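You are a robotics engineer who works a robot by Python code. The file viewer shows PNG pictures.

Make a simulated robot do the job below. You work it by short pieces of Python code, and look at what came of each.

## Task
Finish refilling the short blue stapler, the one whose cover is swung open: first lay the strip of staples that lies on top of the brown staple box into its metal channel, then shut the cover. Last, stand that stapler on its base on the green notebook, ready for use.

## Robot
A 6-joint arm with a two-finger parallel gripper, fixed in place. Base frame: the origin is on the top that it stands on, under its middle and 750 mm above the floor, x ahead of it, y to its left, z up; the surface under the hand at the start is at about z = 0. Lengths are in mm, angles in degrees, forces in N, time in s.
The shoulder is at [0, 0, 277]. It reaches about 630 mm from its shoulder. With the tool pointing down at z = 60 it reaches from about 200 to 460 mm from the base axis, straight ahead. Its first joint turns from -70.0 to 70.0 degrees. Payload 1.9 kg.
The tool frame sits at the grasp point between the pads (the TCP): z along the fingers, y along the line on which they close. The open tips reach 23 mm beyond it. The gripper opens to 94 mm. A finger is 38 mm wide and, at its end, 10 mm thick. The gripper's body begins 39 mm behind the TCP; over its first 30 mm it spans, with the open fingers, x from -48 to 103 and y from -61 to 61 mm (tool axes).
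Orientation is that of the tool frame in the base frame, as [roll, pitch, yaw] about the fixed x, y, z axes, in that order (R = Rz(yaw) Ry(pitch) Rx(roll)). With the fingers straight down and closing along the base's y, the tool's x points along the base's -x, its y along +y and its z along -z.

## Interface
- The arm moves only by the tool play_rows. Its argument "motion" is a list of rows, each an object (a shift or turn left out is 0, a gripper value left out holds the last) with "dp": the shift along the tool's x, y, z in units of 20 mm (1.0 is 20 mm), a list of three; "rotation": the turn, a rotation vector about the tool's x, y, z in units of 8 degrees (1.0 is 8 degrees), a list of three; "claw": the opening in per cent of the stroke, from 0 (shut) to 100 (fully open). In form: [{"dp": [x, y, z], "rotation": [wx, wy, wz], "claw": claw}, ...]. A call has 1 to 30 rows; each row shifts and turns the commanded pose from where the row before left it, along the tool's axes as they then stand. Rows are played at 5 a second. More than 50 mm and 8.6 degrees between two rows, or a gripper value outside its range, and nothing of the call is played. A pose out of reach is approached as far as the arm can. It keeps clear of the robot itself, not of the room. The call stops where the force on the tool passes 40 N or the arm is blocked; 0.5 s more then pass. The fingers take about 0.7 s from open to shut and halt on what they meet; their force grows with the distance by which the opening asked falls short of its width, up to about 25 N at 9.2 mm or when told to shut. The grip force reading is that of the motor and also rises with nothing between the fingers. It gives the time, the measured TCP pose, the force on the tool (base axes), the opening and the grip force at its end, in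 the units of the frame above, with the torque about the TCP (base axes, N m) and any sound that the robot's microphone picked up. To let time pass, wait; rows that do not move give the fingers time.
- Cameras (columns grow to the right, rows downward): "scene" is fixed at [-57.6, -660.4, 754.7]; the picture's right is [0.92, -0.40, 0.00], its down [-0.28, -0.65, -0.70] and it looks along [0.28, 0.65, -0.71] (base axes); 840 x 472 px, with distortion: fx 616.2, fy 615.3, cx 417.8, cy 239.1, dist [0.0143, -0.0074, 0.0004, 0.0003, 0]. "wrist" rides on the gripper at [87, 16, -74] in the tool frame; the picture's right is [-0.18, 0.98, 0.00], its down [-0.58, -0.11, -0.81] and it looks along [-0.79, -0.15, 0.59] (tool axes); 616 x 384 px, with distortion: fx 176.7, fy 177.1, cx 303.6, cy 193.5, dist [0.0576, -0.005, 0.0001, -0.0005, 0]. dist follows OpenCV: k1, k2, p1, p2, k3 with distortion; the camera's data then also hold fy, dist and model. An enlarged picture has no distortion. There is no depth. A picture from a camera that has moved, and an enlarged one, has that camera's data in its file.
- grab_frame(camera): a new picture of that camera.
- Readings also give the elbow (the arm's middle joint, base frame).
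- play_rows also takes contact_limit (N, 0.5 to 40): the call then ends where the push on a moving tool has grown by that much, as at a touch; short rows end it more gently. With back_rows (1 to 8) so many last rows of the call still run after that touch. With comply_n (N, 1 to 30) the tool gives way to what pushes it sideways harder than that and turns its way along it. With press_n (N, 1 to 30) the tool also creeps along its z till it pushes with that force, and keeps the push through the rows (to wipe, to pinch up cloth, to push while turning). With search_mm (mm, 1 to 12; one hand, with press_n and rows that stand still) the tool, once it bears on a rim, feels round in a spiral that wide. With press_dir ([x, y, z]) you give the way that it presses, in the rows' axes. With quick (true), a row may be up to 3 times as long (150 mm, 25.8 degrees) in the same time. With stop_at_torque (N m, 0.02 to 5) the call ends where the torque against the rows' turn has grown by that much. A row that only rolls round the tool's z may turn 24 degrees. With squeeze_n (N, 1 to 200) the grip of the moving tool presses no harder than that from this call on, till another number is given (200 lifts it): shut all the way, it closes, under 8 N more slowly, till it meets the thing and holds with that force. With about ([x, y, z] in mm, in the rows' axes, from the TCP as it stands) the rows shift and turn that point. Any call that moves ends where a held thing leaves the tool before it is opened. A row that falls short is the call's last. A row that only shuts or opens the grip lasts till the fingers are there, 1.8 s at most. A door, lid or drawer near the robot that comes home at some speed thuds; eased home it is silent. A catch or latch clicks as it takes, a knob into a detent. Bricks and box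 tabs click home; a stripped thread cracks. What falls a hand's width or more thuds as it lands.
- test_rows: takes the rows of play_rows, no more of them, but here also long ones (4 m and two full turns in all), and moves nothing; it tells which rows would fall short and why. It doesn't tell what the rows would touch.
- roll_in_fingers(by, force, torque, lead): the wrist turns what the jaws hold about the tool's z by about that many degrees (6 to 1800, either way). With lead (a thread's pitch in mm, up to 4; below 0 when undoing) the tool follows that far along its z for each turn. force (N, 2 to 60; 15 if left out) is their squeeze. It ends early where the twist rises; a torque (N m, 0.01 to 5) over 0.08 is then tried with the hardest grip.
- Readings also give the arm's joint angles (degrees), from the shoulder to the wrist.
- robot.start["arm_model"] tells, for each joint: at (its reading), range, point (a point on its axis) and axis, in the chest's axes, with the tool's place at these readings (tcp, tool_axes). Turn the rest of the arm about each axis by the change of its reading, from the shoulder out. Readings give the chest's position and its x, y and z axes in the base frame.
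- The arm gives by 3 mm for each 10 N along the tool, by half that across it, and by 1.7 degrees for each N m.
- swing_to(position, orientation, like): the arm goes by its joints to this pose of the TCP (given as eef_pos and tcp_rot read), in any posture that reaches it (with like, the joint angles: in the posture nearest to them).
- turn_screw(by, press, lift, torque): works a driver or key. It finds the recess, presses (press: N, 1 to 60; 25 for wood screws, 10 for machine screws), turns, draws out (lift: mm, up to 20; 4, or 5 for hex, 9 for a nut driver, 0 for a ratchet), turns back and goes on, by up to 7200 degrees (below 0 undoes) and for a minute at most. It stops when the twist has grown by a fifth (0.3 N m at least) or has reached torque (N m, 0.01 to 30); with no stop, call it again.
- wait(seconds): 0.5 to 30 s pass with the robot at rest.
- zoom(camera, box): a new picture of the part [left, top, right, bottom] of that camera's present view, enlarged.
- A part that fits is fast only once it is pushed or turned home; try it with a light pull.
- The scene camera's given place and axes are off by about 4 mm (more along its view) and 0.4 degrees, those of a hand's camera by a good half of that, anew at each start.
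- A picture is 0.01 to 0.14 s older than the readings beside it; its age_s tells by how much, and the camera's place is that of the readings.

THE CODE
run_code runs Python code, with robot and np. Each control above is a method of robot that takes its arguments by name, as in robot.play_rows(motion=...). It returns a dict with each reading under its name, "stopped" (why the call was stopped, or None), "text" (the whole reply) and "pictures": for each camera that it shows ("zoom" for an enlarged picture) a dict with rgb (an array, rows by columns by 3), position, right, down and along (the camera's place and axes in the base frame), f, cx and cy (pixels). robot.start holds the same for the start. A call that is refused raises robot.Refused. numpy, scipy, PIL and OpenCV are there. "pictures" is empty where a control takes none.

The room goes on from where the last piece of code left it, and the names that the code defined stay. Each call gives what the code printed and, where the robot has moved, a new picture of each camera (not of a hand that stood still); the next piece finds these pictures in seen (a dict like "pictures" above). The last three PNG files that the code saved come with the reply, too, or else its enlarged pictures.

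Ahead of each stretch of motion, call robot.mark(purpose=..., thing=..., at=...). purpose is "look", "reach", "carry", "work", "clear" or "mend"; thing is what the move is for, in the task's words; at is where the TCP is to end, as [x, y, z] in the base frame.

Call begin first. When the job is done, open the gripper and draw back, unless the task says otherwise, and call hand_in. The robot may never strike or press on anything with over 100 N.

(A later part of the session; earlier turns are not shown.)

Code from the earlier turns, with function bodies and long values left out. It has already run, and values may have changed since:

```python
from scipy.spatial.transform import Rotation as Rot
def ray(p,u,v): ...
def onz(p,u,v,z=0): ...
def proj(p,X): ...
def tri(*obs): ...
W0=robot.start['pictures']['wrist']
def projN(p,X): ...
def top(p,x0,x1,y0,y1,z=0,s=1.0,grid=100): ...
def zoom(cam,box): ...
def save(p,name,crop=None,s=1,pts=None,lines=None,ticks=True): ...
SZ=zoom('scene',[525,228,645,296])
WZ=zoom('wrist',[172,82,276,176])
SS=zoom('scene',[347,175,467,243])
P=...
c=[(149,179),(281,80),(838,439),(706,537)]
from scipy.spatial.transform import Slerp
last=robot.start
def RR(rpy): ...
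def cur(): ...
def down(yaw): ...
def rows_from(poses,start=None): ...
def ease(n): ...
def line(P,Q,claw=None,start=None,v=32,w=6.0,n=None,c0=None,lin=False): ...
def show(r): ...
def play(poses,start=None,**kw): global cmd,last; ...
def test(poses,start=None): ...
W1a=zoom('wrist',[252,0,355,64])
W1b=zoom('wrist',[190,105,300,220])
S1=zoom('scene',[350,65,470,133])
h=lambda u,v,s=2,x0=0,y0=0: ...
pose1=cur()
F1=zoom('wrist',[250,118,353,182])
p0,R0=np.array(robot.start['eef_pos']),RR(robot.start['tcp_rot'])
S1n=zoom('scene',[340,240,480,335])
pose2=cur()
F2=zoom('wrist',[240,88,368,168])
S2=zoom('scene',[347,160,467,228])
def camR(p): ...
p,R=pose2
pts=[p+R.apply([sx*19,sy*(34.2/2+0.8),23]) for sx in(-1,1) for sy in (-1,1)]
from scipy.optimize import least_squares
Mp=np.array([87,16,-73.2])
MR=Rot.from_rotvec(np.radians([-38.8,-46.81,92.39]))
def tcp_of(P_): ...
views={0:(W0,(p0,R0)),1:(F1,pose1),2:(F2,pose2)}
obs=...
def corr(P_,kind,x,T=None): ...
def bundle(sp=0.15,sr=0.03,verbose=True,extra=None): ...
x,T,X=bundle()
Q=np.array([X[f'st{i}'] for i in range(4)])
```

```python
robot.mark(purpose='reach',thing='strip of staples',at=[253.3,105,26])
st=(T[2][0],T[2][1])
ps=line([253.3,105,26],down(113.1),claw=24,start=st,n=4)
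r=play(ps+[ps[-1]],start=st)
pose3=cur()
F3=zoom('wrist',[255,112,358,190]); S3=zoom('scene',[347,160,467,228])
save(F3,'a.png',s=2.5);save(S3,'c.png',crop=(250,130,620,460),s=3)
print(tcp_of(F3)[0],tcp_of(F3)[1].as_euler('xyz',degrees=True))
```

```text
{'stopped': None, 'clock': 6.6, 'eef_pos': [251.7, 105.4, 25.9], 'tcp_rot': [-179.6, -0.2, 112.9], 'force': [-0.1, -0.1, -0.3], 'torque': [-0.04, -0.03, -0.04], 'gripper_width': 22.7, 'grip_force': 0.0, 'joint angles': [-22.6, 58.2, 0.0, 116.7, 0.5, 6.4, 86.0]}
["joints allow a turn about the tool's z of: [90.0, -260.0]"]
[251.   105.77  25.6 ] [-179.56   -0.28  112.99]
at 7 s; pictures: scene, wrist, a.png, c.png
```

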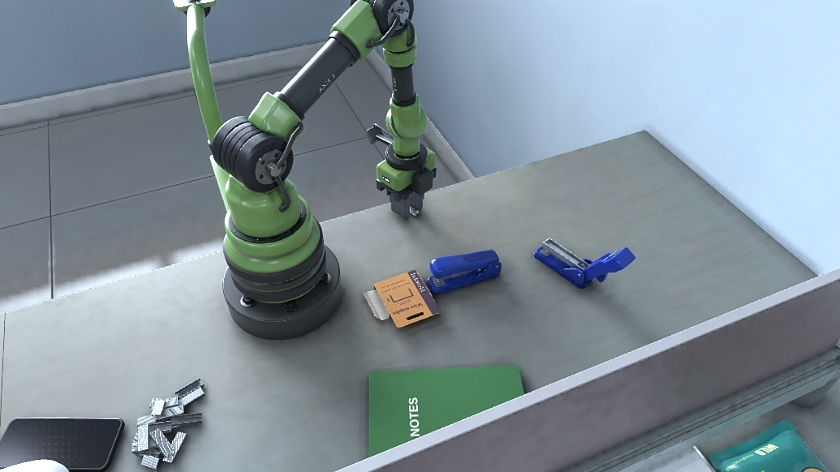

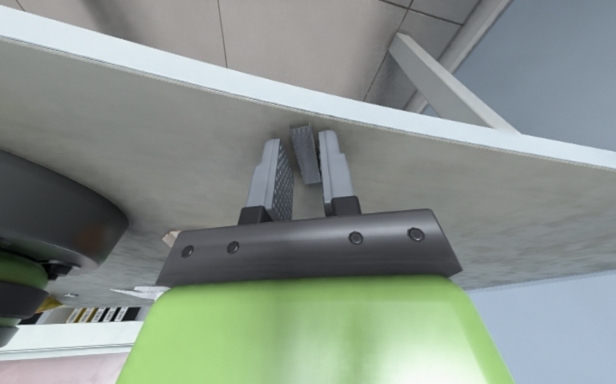

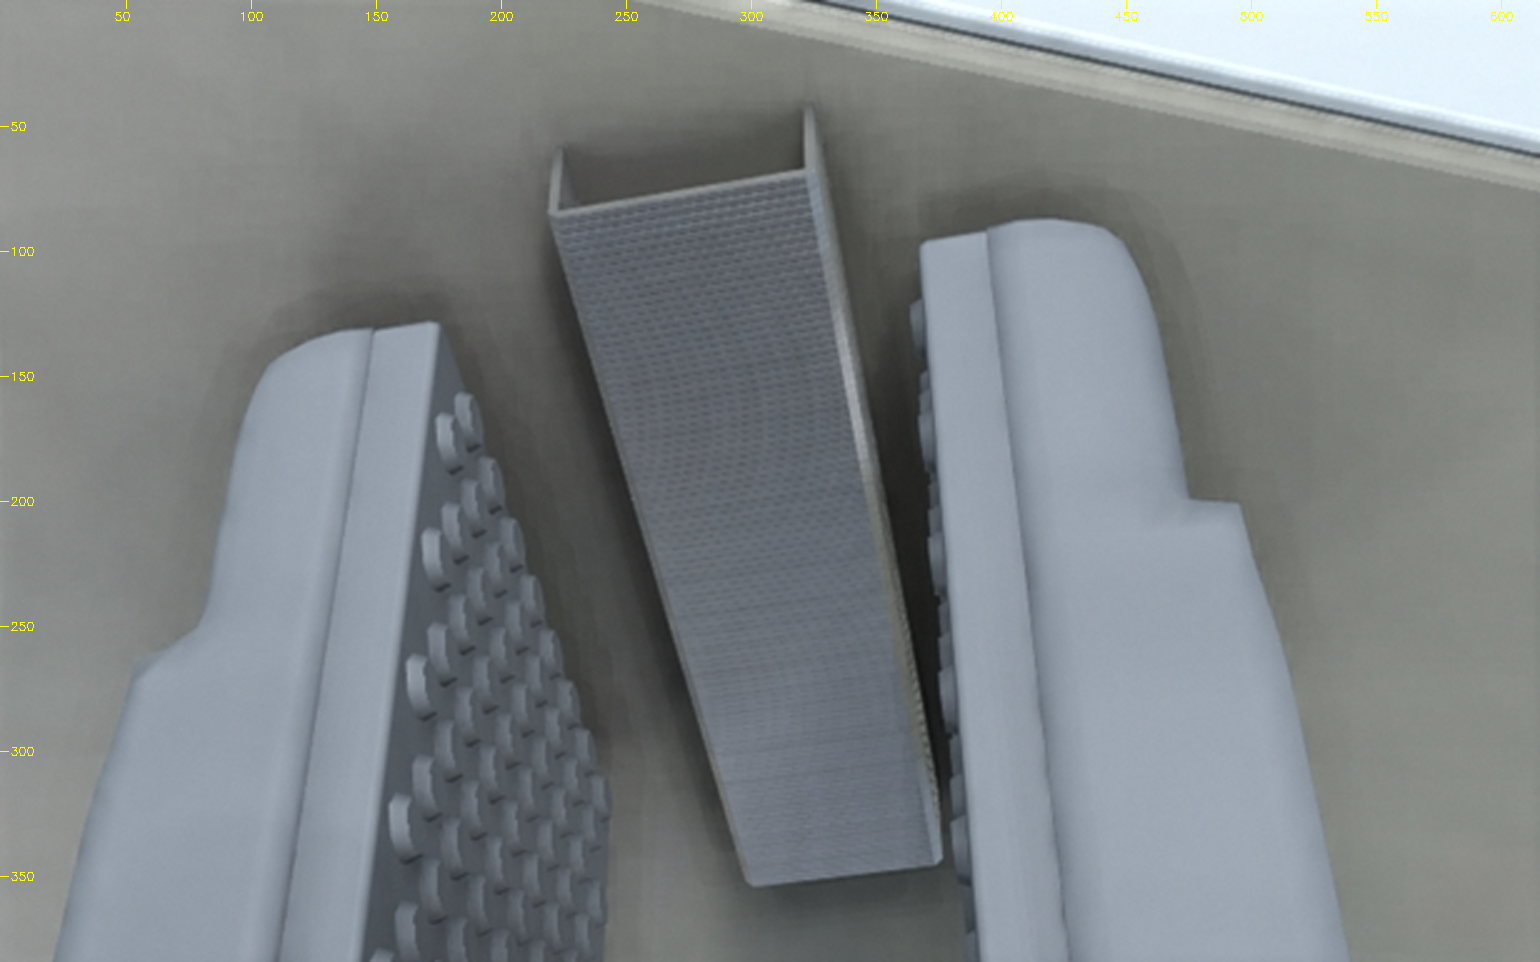

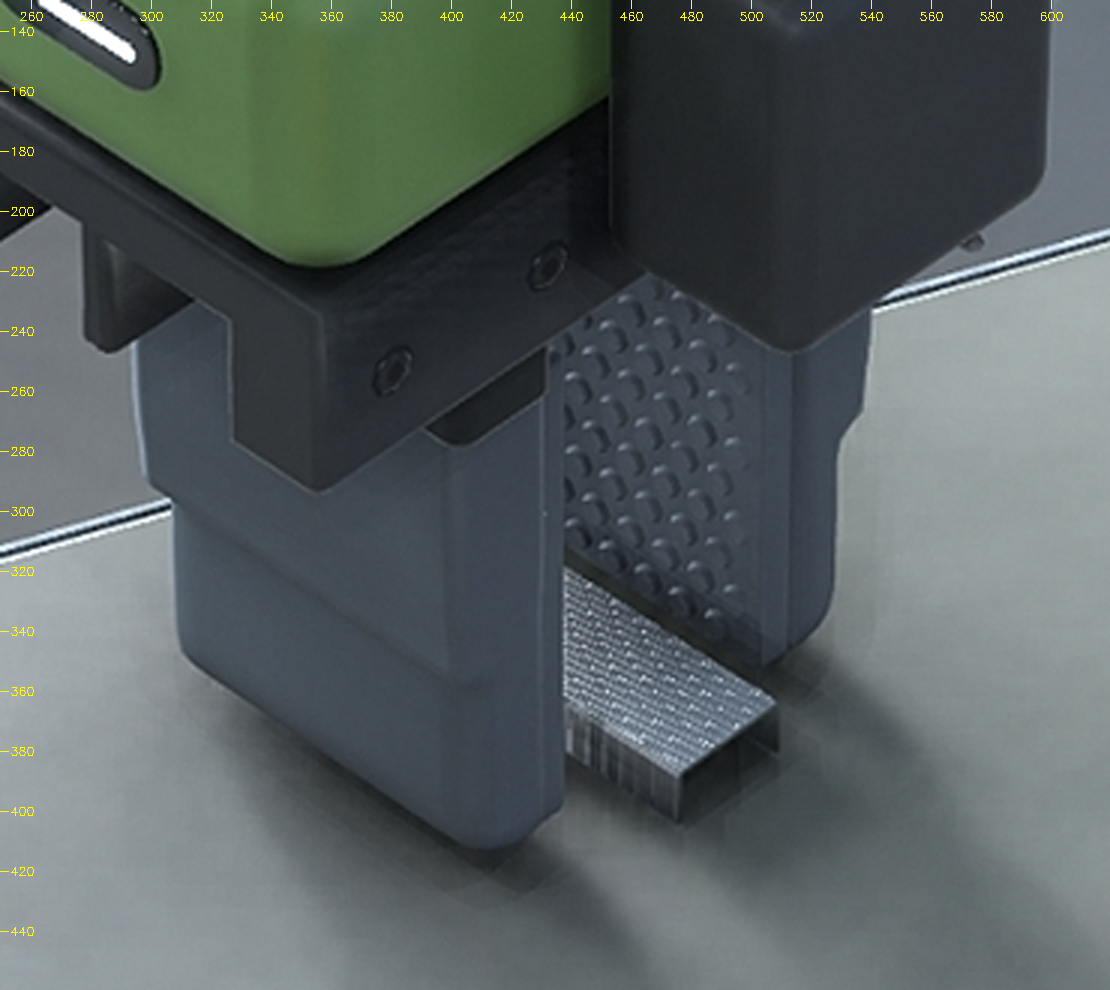

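```python
views[3]=(F3,pose3)
for n,uv in dict(st0=(549,213),st1=(816,167),st2=(939,864),st3=(750,887),sb0=(556,147),sb1=(813,106)).items(): obs.append(('w',3,F3,n,*h(*uv,2.5),.8))
obs+=[('w',3,F3,('F',1,-1,22.7),*h(438,322,2.5),1),('w',3,F3,('F',1,1,22.7),*h(921,243,2.5),1),
      ('s',3,S3,('F',-1,1,22.7),*h(764,666,3,250,130),1),('s',3,S3,('F',-1,-1,22.7),*h(563,806,3,250,130),1)]
x,T,X=bundle(0.9,0.12)
Q=np.array([X[f'st{i}'] for i in range(4)]);print(Q.mean(0),[round(np.linalg.norm(Q[i]-Q[(i+1)%4]),1) for i in range(4)], np.degrees(np.arctan2(*(Q[2]+Q[3]-Q[0]-Q[1])[1::-1])))
for k in X:
    if k[0]=='s': print(k,T[3][1].inv().apply(X[k]-T[3][0]))
    elif k[0]!='b': print(k,X[k])
```

```text
cost 13.708845573207295 scene [-0.64  1.07  0.23  0.25 -0.01 -0.24] wrist [-2.76 -0.51  1.94  0.01  0.08  0.11] fing [-0.15  0.09 -0.29] off [-0.18  0.2  -0.25 -0.01 -0.02  0.01]
w 0 pushA [0.12 1.71]
0 [360.63   6.67 251.63] [179.85   0.1  179.98] read [360.6   6.4 251.9] d [ 0.17 -0.22  0.51  0.03 -0.02  0.02]
1 [258.21  85.97 242.71] [-179.86    0.37  113.39] read [257.8  86.6 241.9] d [ 0.58  0.42 -0.6  -0.03  0.05  0.04]
2 [251.69 106.92  57.59] [179.69  -0.13 113.39] read [252.5 106.4  57.5] d [-0.88  0.3   0.1   0.03 -0.01 -0.05]
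3 [251.69 105.18  25.86] [-179.58   -0.27  112.97] read [251.7 105.4  25.9] d [ 0.43 -0.51  0.01  0.01 -0.01 -0.01]
[253.06 105.94   5.52] [np.float64(12.7), np.float64(50.4), np.float64(12.5), np.float64(50.4)] -66.88644168249004
anvF [410.34 -88.31  10.82]
anvR [ 415.3  -103.31   10.53]
frontBotA [412.6  -89.64  22.76]
frontTopA [412.59 -90.    32.98]
frontTopB [427.78 -84.37  32.57]
nub [ 443.69 -157.59   32.81]
pin [ 430.13 -170.42   27.29]
pushA [ 437.06 -151.69   30.3 ]
pushB [ 447.03 -148.18   30.16]
sb0 [25.13 -4.67 26.16]
sb1 [25.25  8.02 25.7 ]
sb2 [-25.1    8.02  25.74]
sb3 [-25.21  -4.44  25.84]
st0 [25.2  -4.71 20.51]
st1 [25.35  8.   20.39]
st2 [-25.08   8.    20.15]
st3 [-25.18  -4.46  20.25]
at 7 s; pictures: none, as the robot has not moved
```

```python
robot.mark(purpose='reach',thing='strip of staples',at=[252,105,26])
r=robot.play_rows(motion=[{'claw':0}],squeeze_n=8);last=r;show(r)
F4=zoom('wrist',[255,112,358,190]); S4=zoom('scene',[347,160,467,228])
save(F4,'a.png',s=2.5);save(S4,'c.png',crop=(250,130,620,460),s=3)
```

```text
{'stopped': None, 'clock': 7.8, 'eef_pos': [251.7, 105.4, 25.9], 'tcp_rot': [-179.6, -0.2, 112.9], 'force': [0.6, 0.2, -0.5], 'torque': [-0.01, -0.01, 0.0], 'gripper_width': 12.6, 'grip_force': 8.5, 'joint angles': [-22.6, 58.2, 0.0, 116.7, 0.5, 6.4, 86.0]}
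['mean force: [-0.36, -0.21, 0.07]', "joints allow a turn about the tool's z of: [90.0, -260.0]"]
at 8 s; pictures: scene, wrist, a.png, c.png
```

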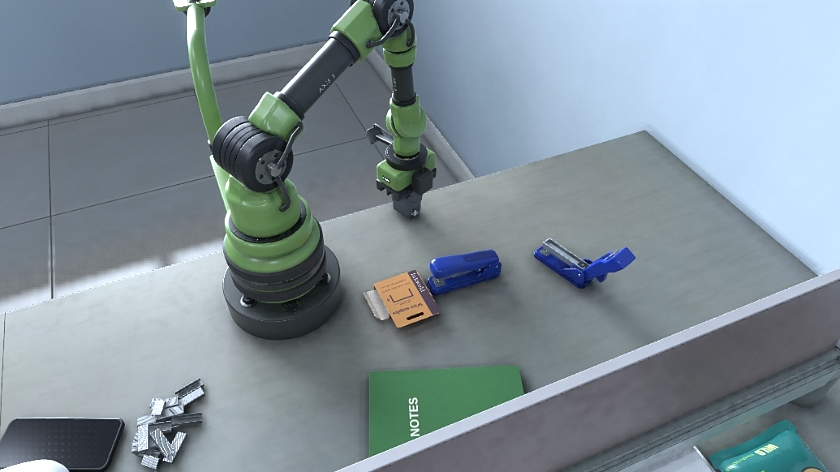

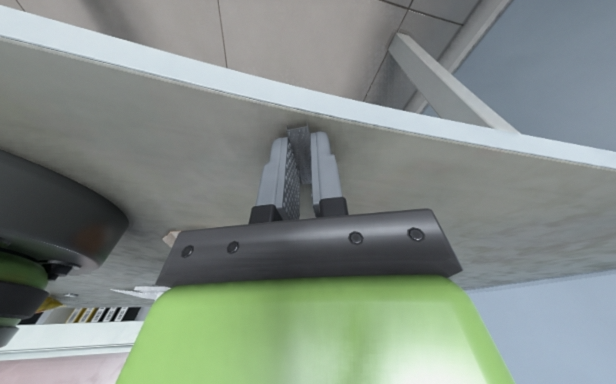

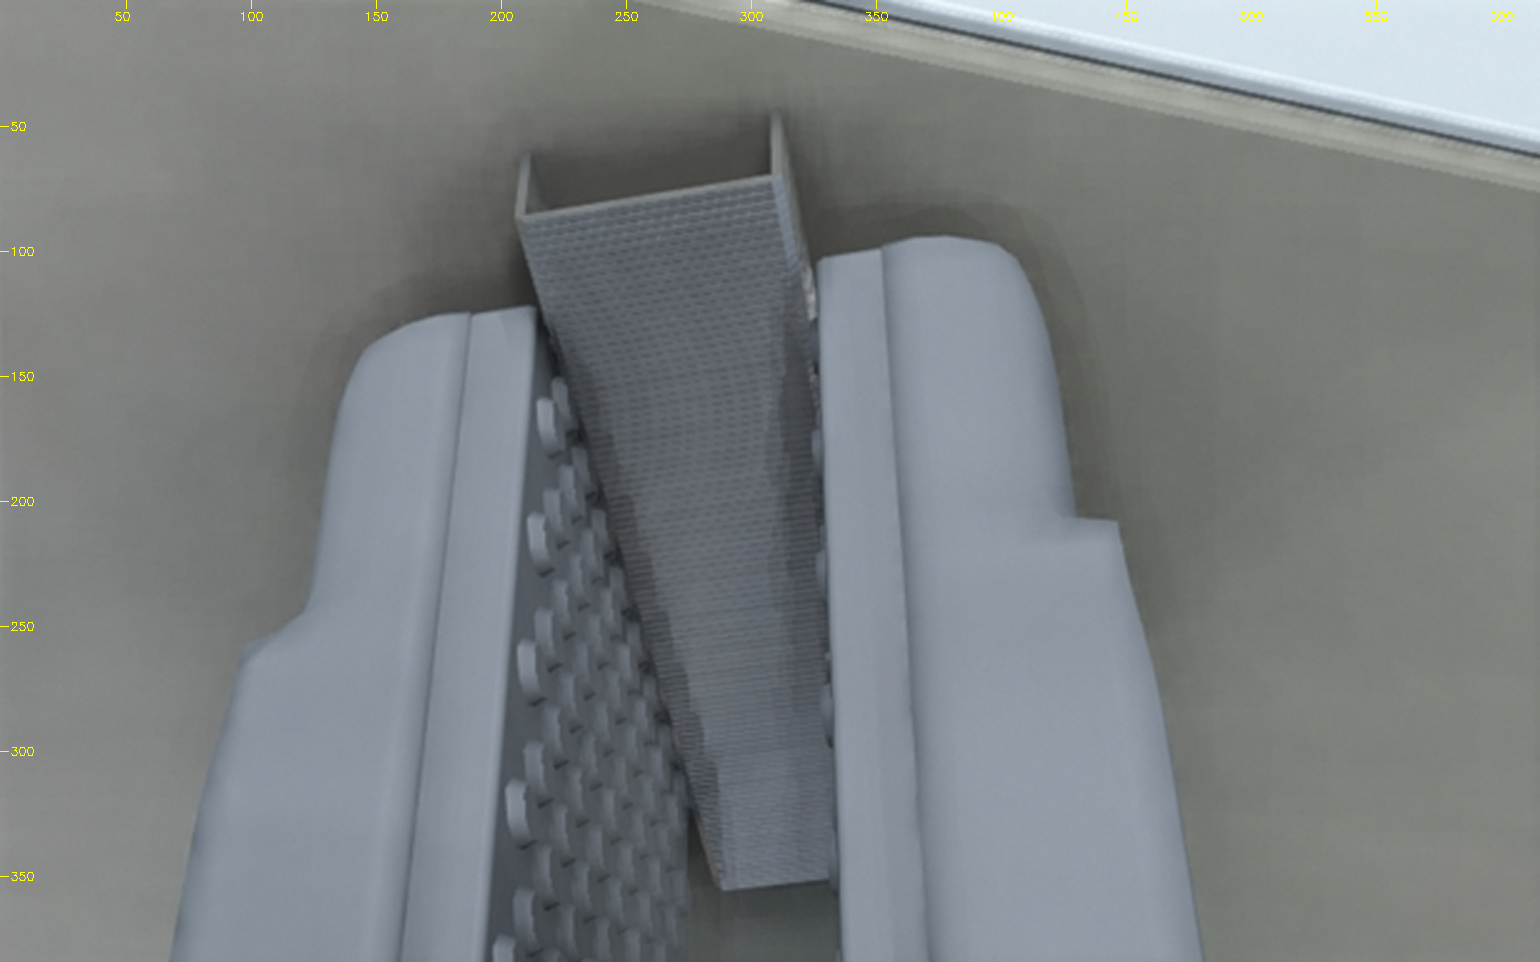

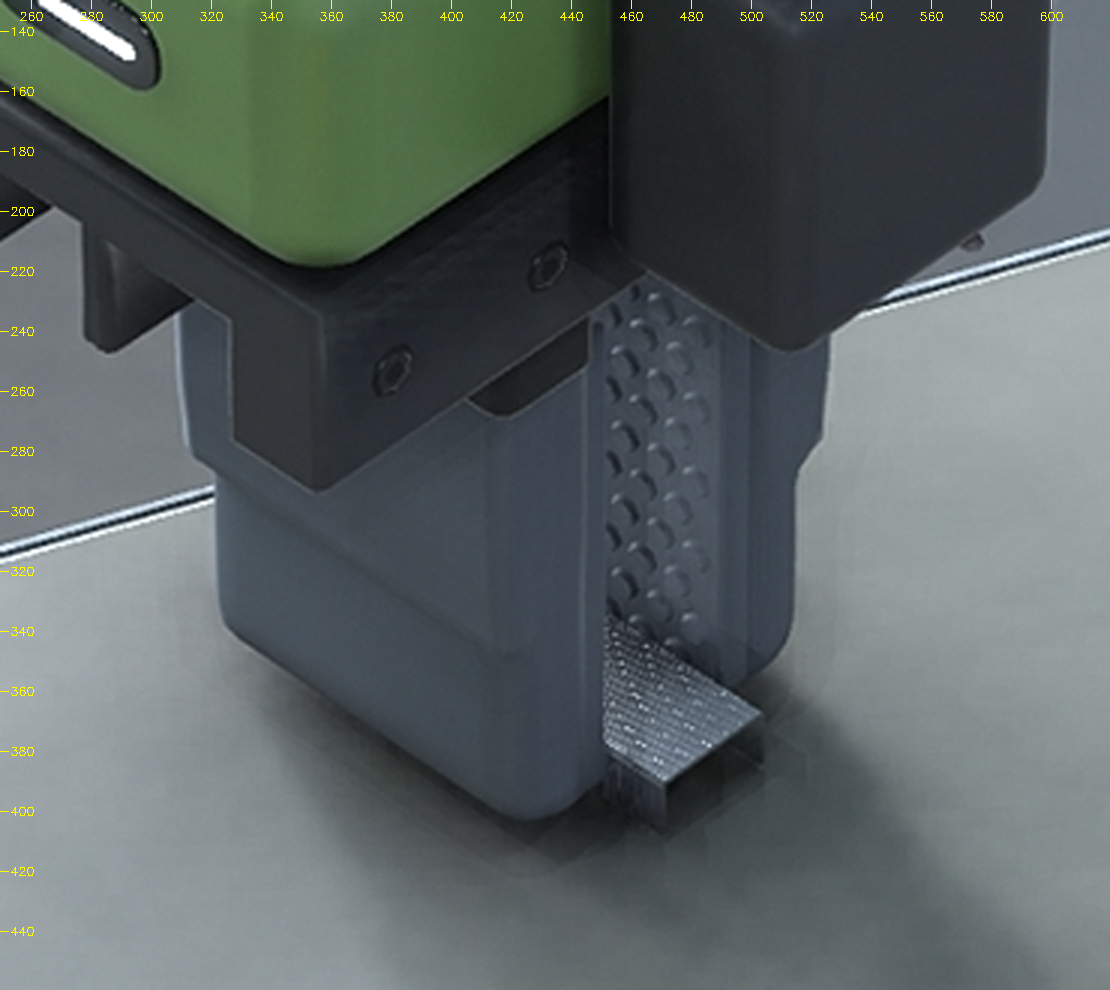

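```python
from scipy.interpolate import CubicSpline, PchipInterpolator
def spline(wps,Rend,n,start=None,claw=None,r0=0.1,r1=0.9,c0=None,cr=(0,1)):
    p,R=start or cur();W=np.array([p]+[np.array(w,float) for w in wps])
    t=np.r_[0,np.cumsum(np.linalg.norm(np.diff(W,axis=0),axis=1)**0.75)];t/=t[-1]
    cs=PchipInterpolator(t,W);sl=Slerp([0,1],Rot.concatenate([R,Rend]));out=[]
    if c0 is None: c0=last['gripper_width']/0.94
    for s in ease(n):
        s=min(s,1);a=np.clip((s-r0)/(r1-r0),0,1);b=np.clip((s-cr[0])/(cr[1]-cr[0]),0,1)
        out.append((cs(s),sl(a),None if claw is None else float(np.clip(c0+(claw-c0)*b,0,100))))
    return out
def chk(ps,start=None):
    rw=rows_from(ps,start);print(len(rw),'rows; max step',max(np.linalg.norm(r['dp'])*20 for r in rw).round(1),'max turn',max(np.linalg.norm(r['rotation'])*8 for r in rw).round(1))
    print(robot.test_rows(motion=rw)['text'])
st=(T[3][0],T[3][1])
ps=spline([[254,103,58],[330,8,105],[420,-105,97],[431.4,-119.3,78]],down(109.2),14,start=st)
for q in ps: print(q[0])
chk(ps+line([431.4,-119.3,55],down(109.2),start=ps[-1][:2]),st)
```

```text
[251.9  104.98  35.55]
[252.86 104.09  49.04]
[255.18 101.7   62.21]
[265.24  89.42  76.14]
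[284.2   65.66  90.15]
[308.26  35.34 100.99]
[331.26   6.43 105.  ]
[353.94 -22.03 104.53]
[377.52 -51.64 103.23]
[398.27 -77.7  101.2 ]
[413.68 -97.06  98.66]
[ 423.06 -108.84   94.87]
[ 428.5  -115.66   85.44]
[ 431.4 -119.3   78. ]
15 rows; max step 40.2 max turn 0.4
every row is in reach
at 8 s; pictures: scene, wrist
```

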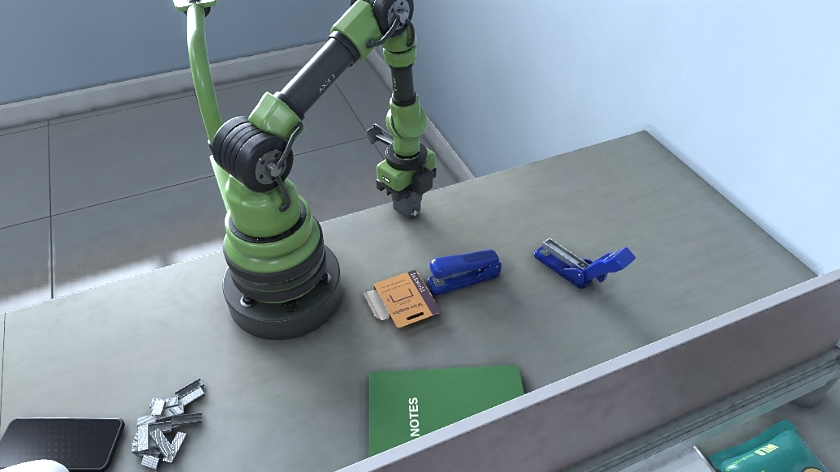

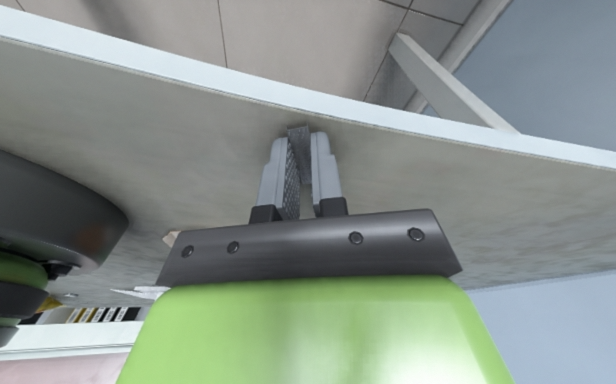

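```python
robot.mark(purpose='carry',thing='strip of staples',at=[431.4,-119.3,78])
r=play(ps+[ps[-1]],start=st)
pose5=cur()
F5=zoom('wrist',[240,80,368,190]); S5=zoom('scene',[515,215,635,283])
save(F5,'a.png',s=2.5);save(S5,'c.png',s=2)
print(tcp_of(F5)[0],tcp_of(F5)[1].as_euler('xyz',degrees=True))
```

```text
{'stopped': None, 'clock': 11.2, 'eef_pos': [429.3, -120.0, 78.1], 'tcp_rot': [179.7, 0.2, 109.5], 'force': [0.5, -0.2, 0.1], 'torque': [0.03, 0.02, 0.01], 'gripper_width': 12.6, 'grip_force': 8.5, 'joint angles': [15.6, 74.9, 0.0, 44.0, -19.7, 71.5, 35.1]}
["joints allow a turn about the tool's z of: [130.0, -200.0]"]
[ 428.48 -117.98   77.59] [179.67   0.06 109.5 ]
at 11 s; pictures: scene, wrist, a.png, c.png
```

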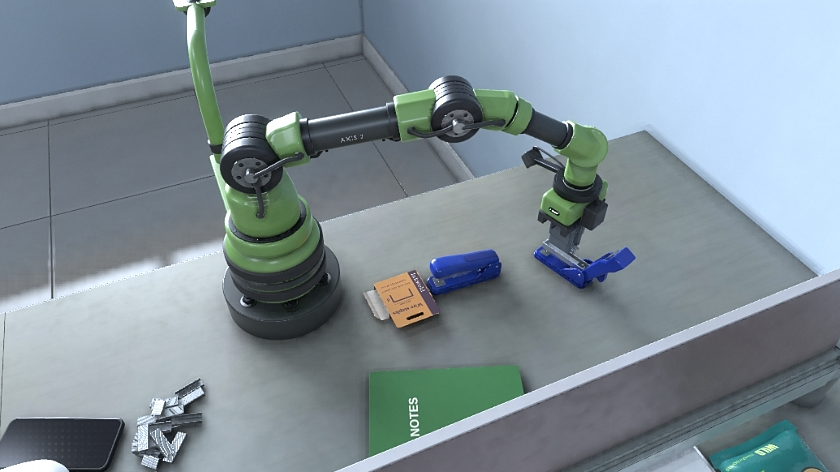

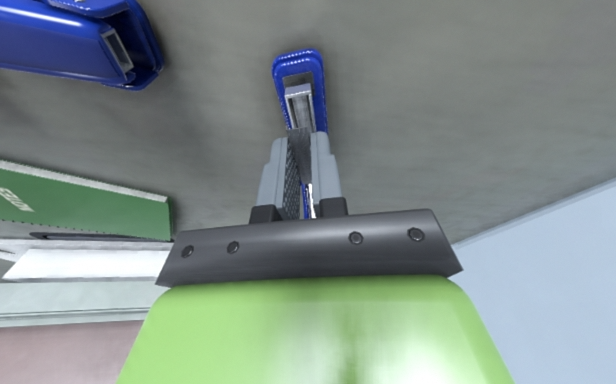

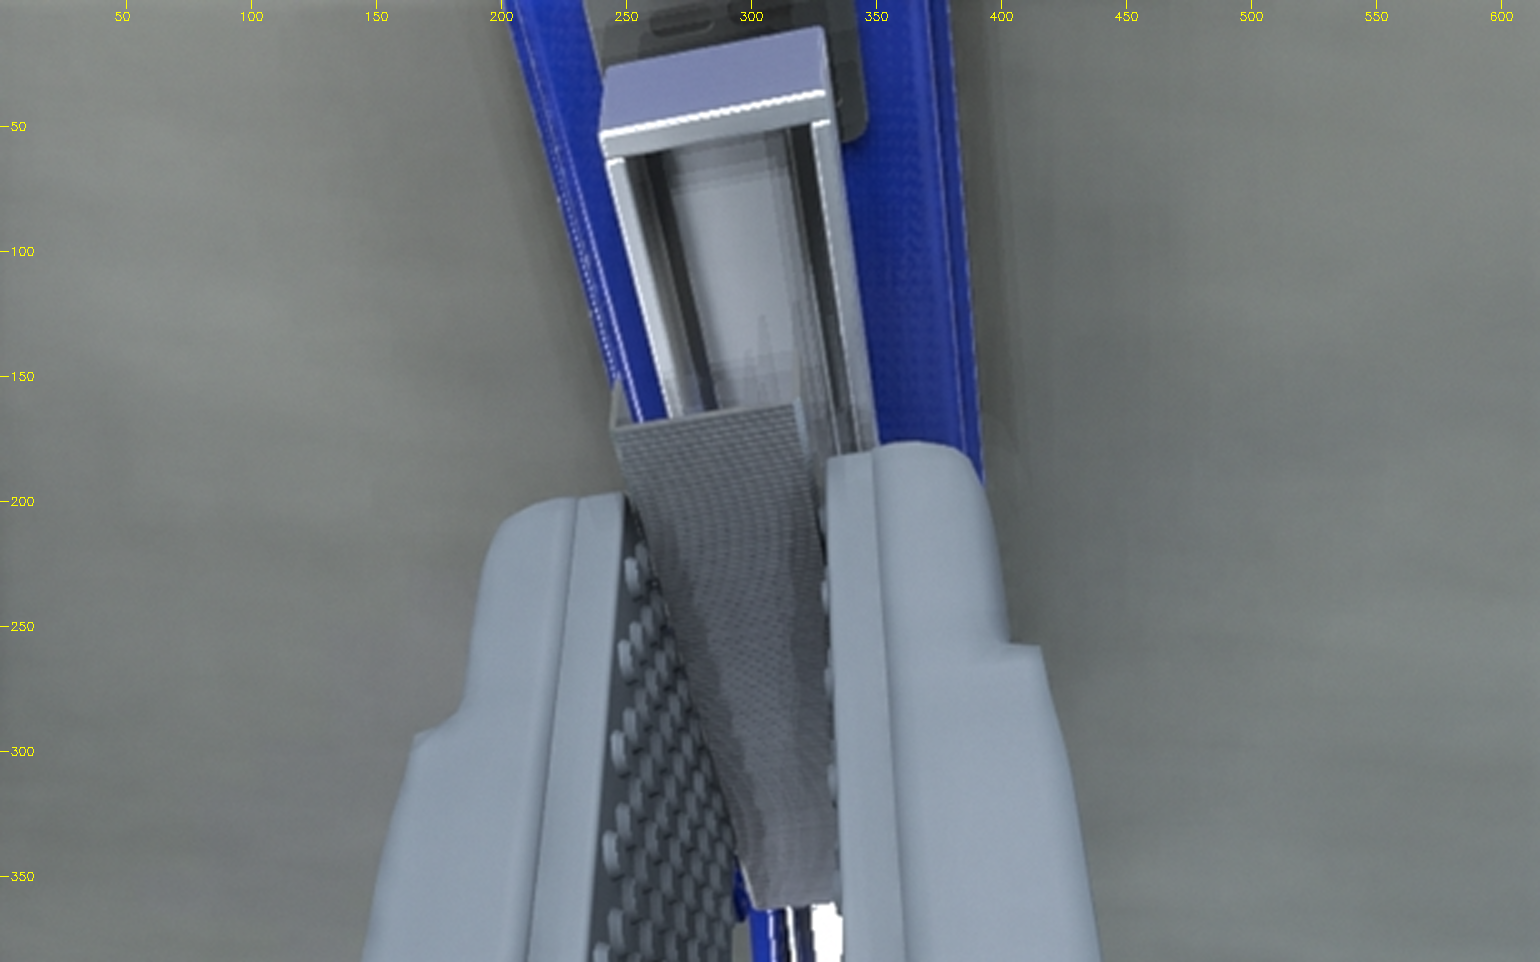

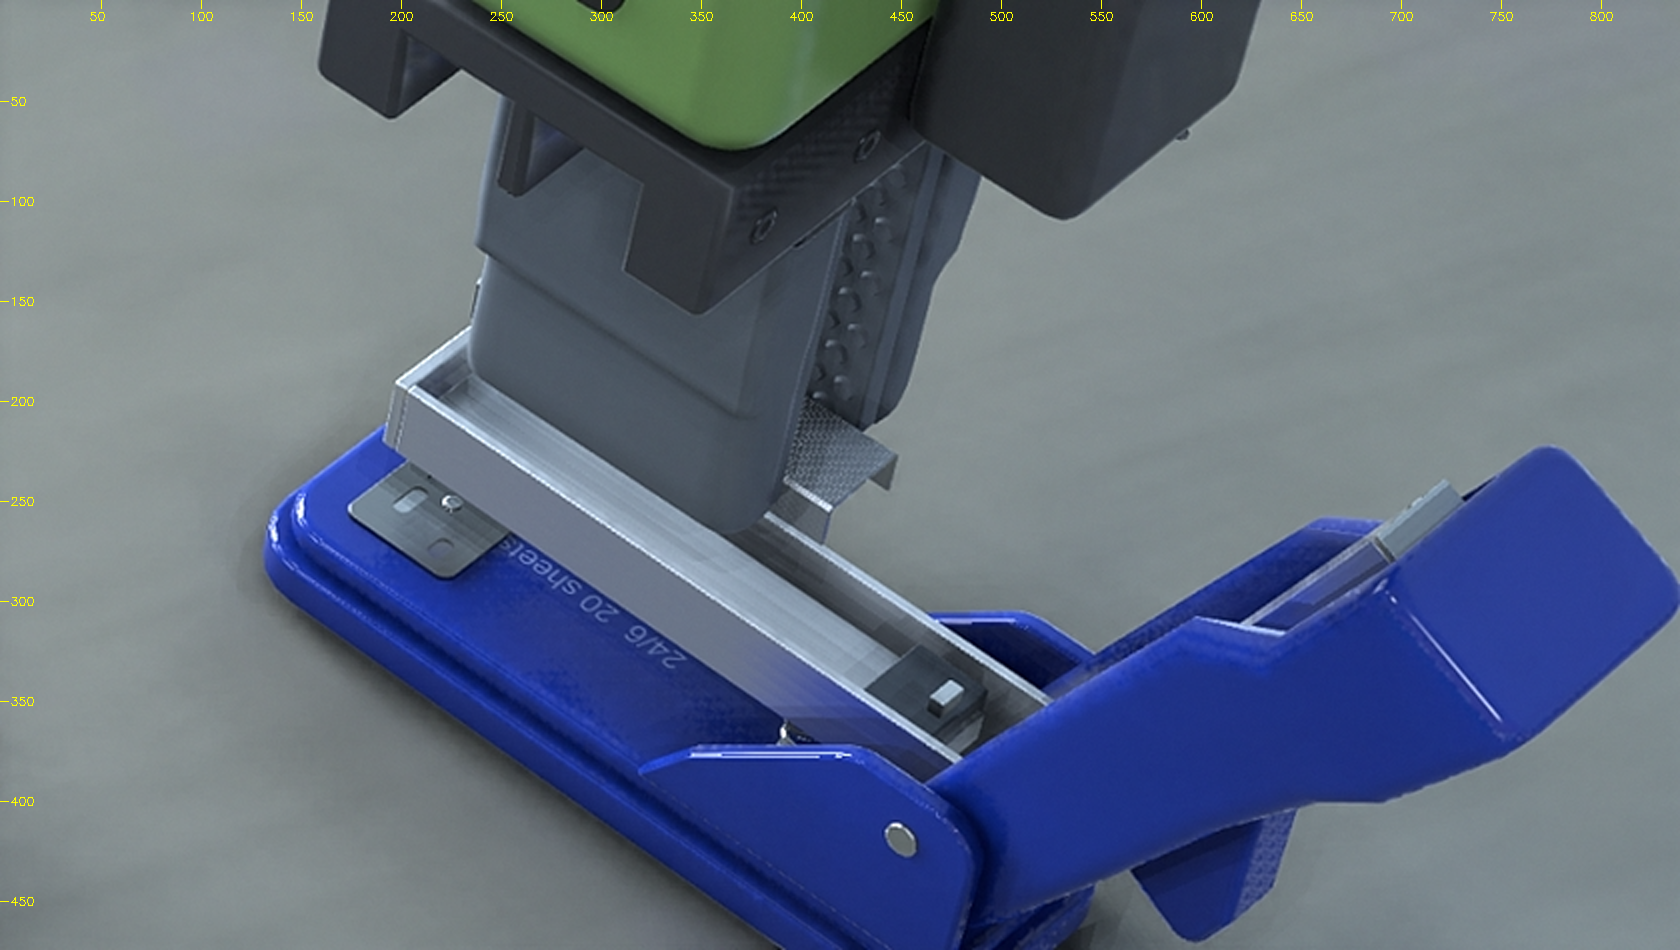

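```python
F5a=zoom('wrist',[250,76,353,140]); F5b=zoom('wrist',[255,112,358,190]); F5c=zoom('wrist',[250,40,353,104])
save(F5a,'a.png',crop=(170,20,450,384),s=4);save(F5b,'b.png',s=2.5);save(S5,'c.png',crop=(170,130,560,400),s=4)
```

```text
at 11 s; pictures: a.png, b.png, c.png
```

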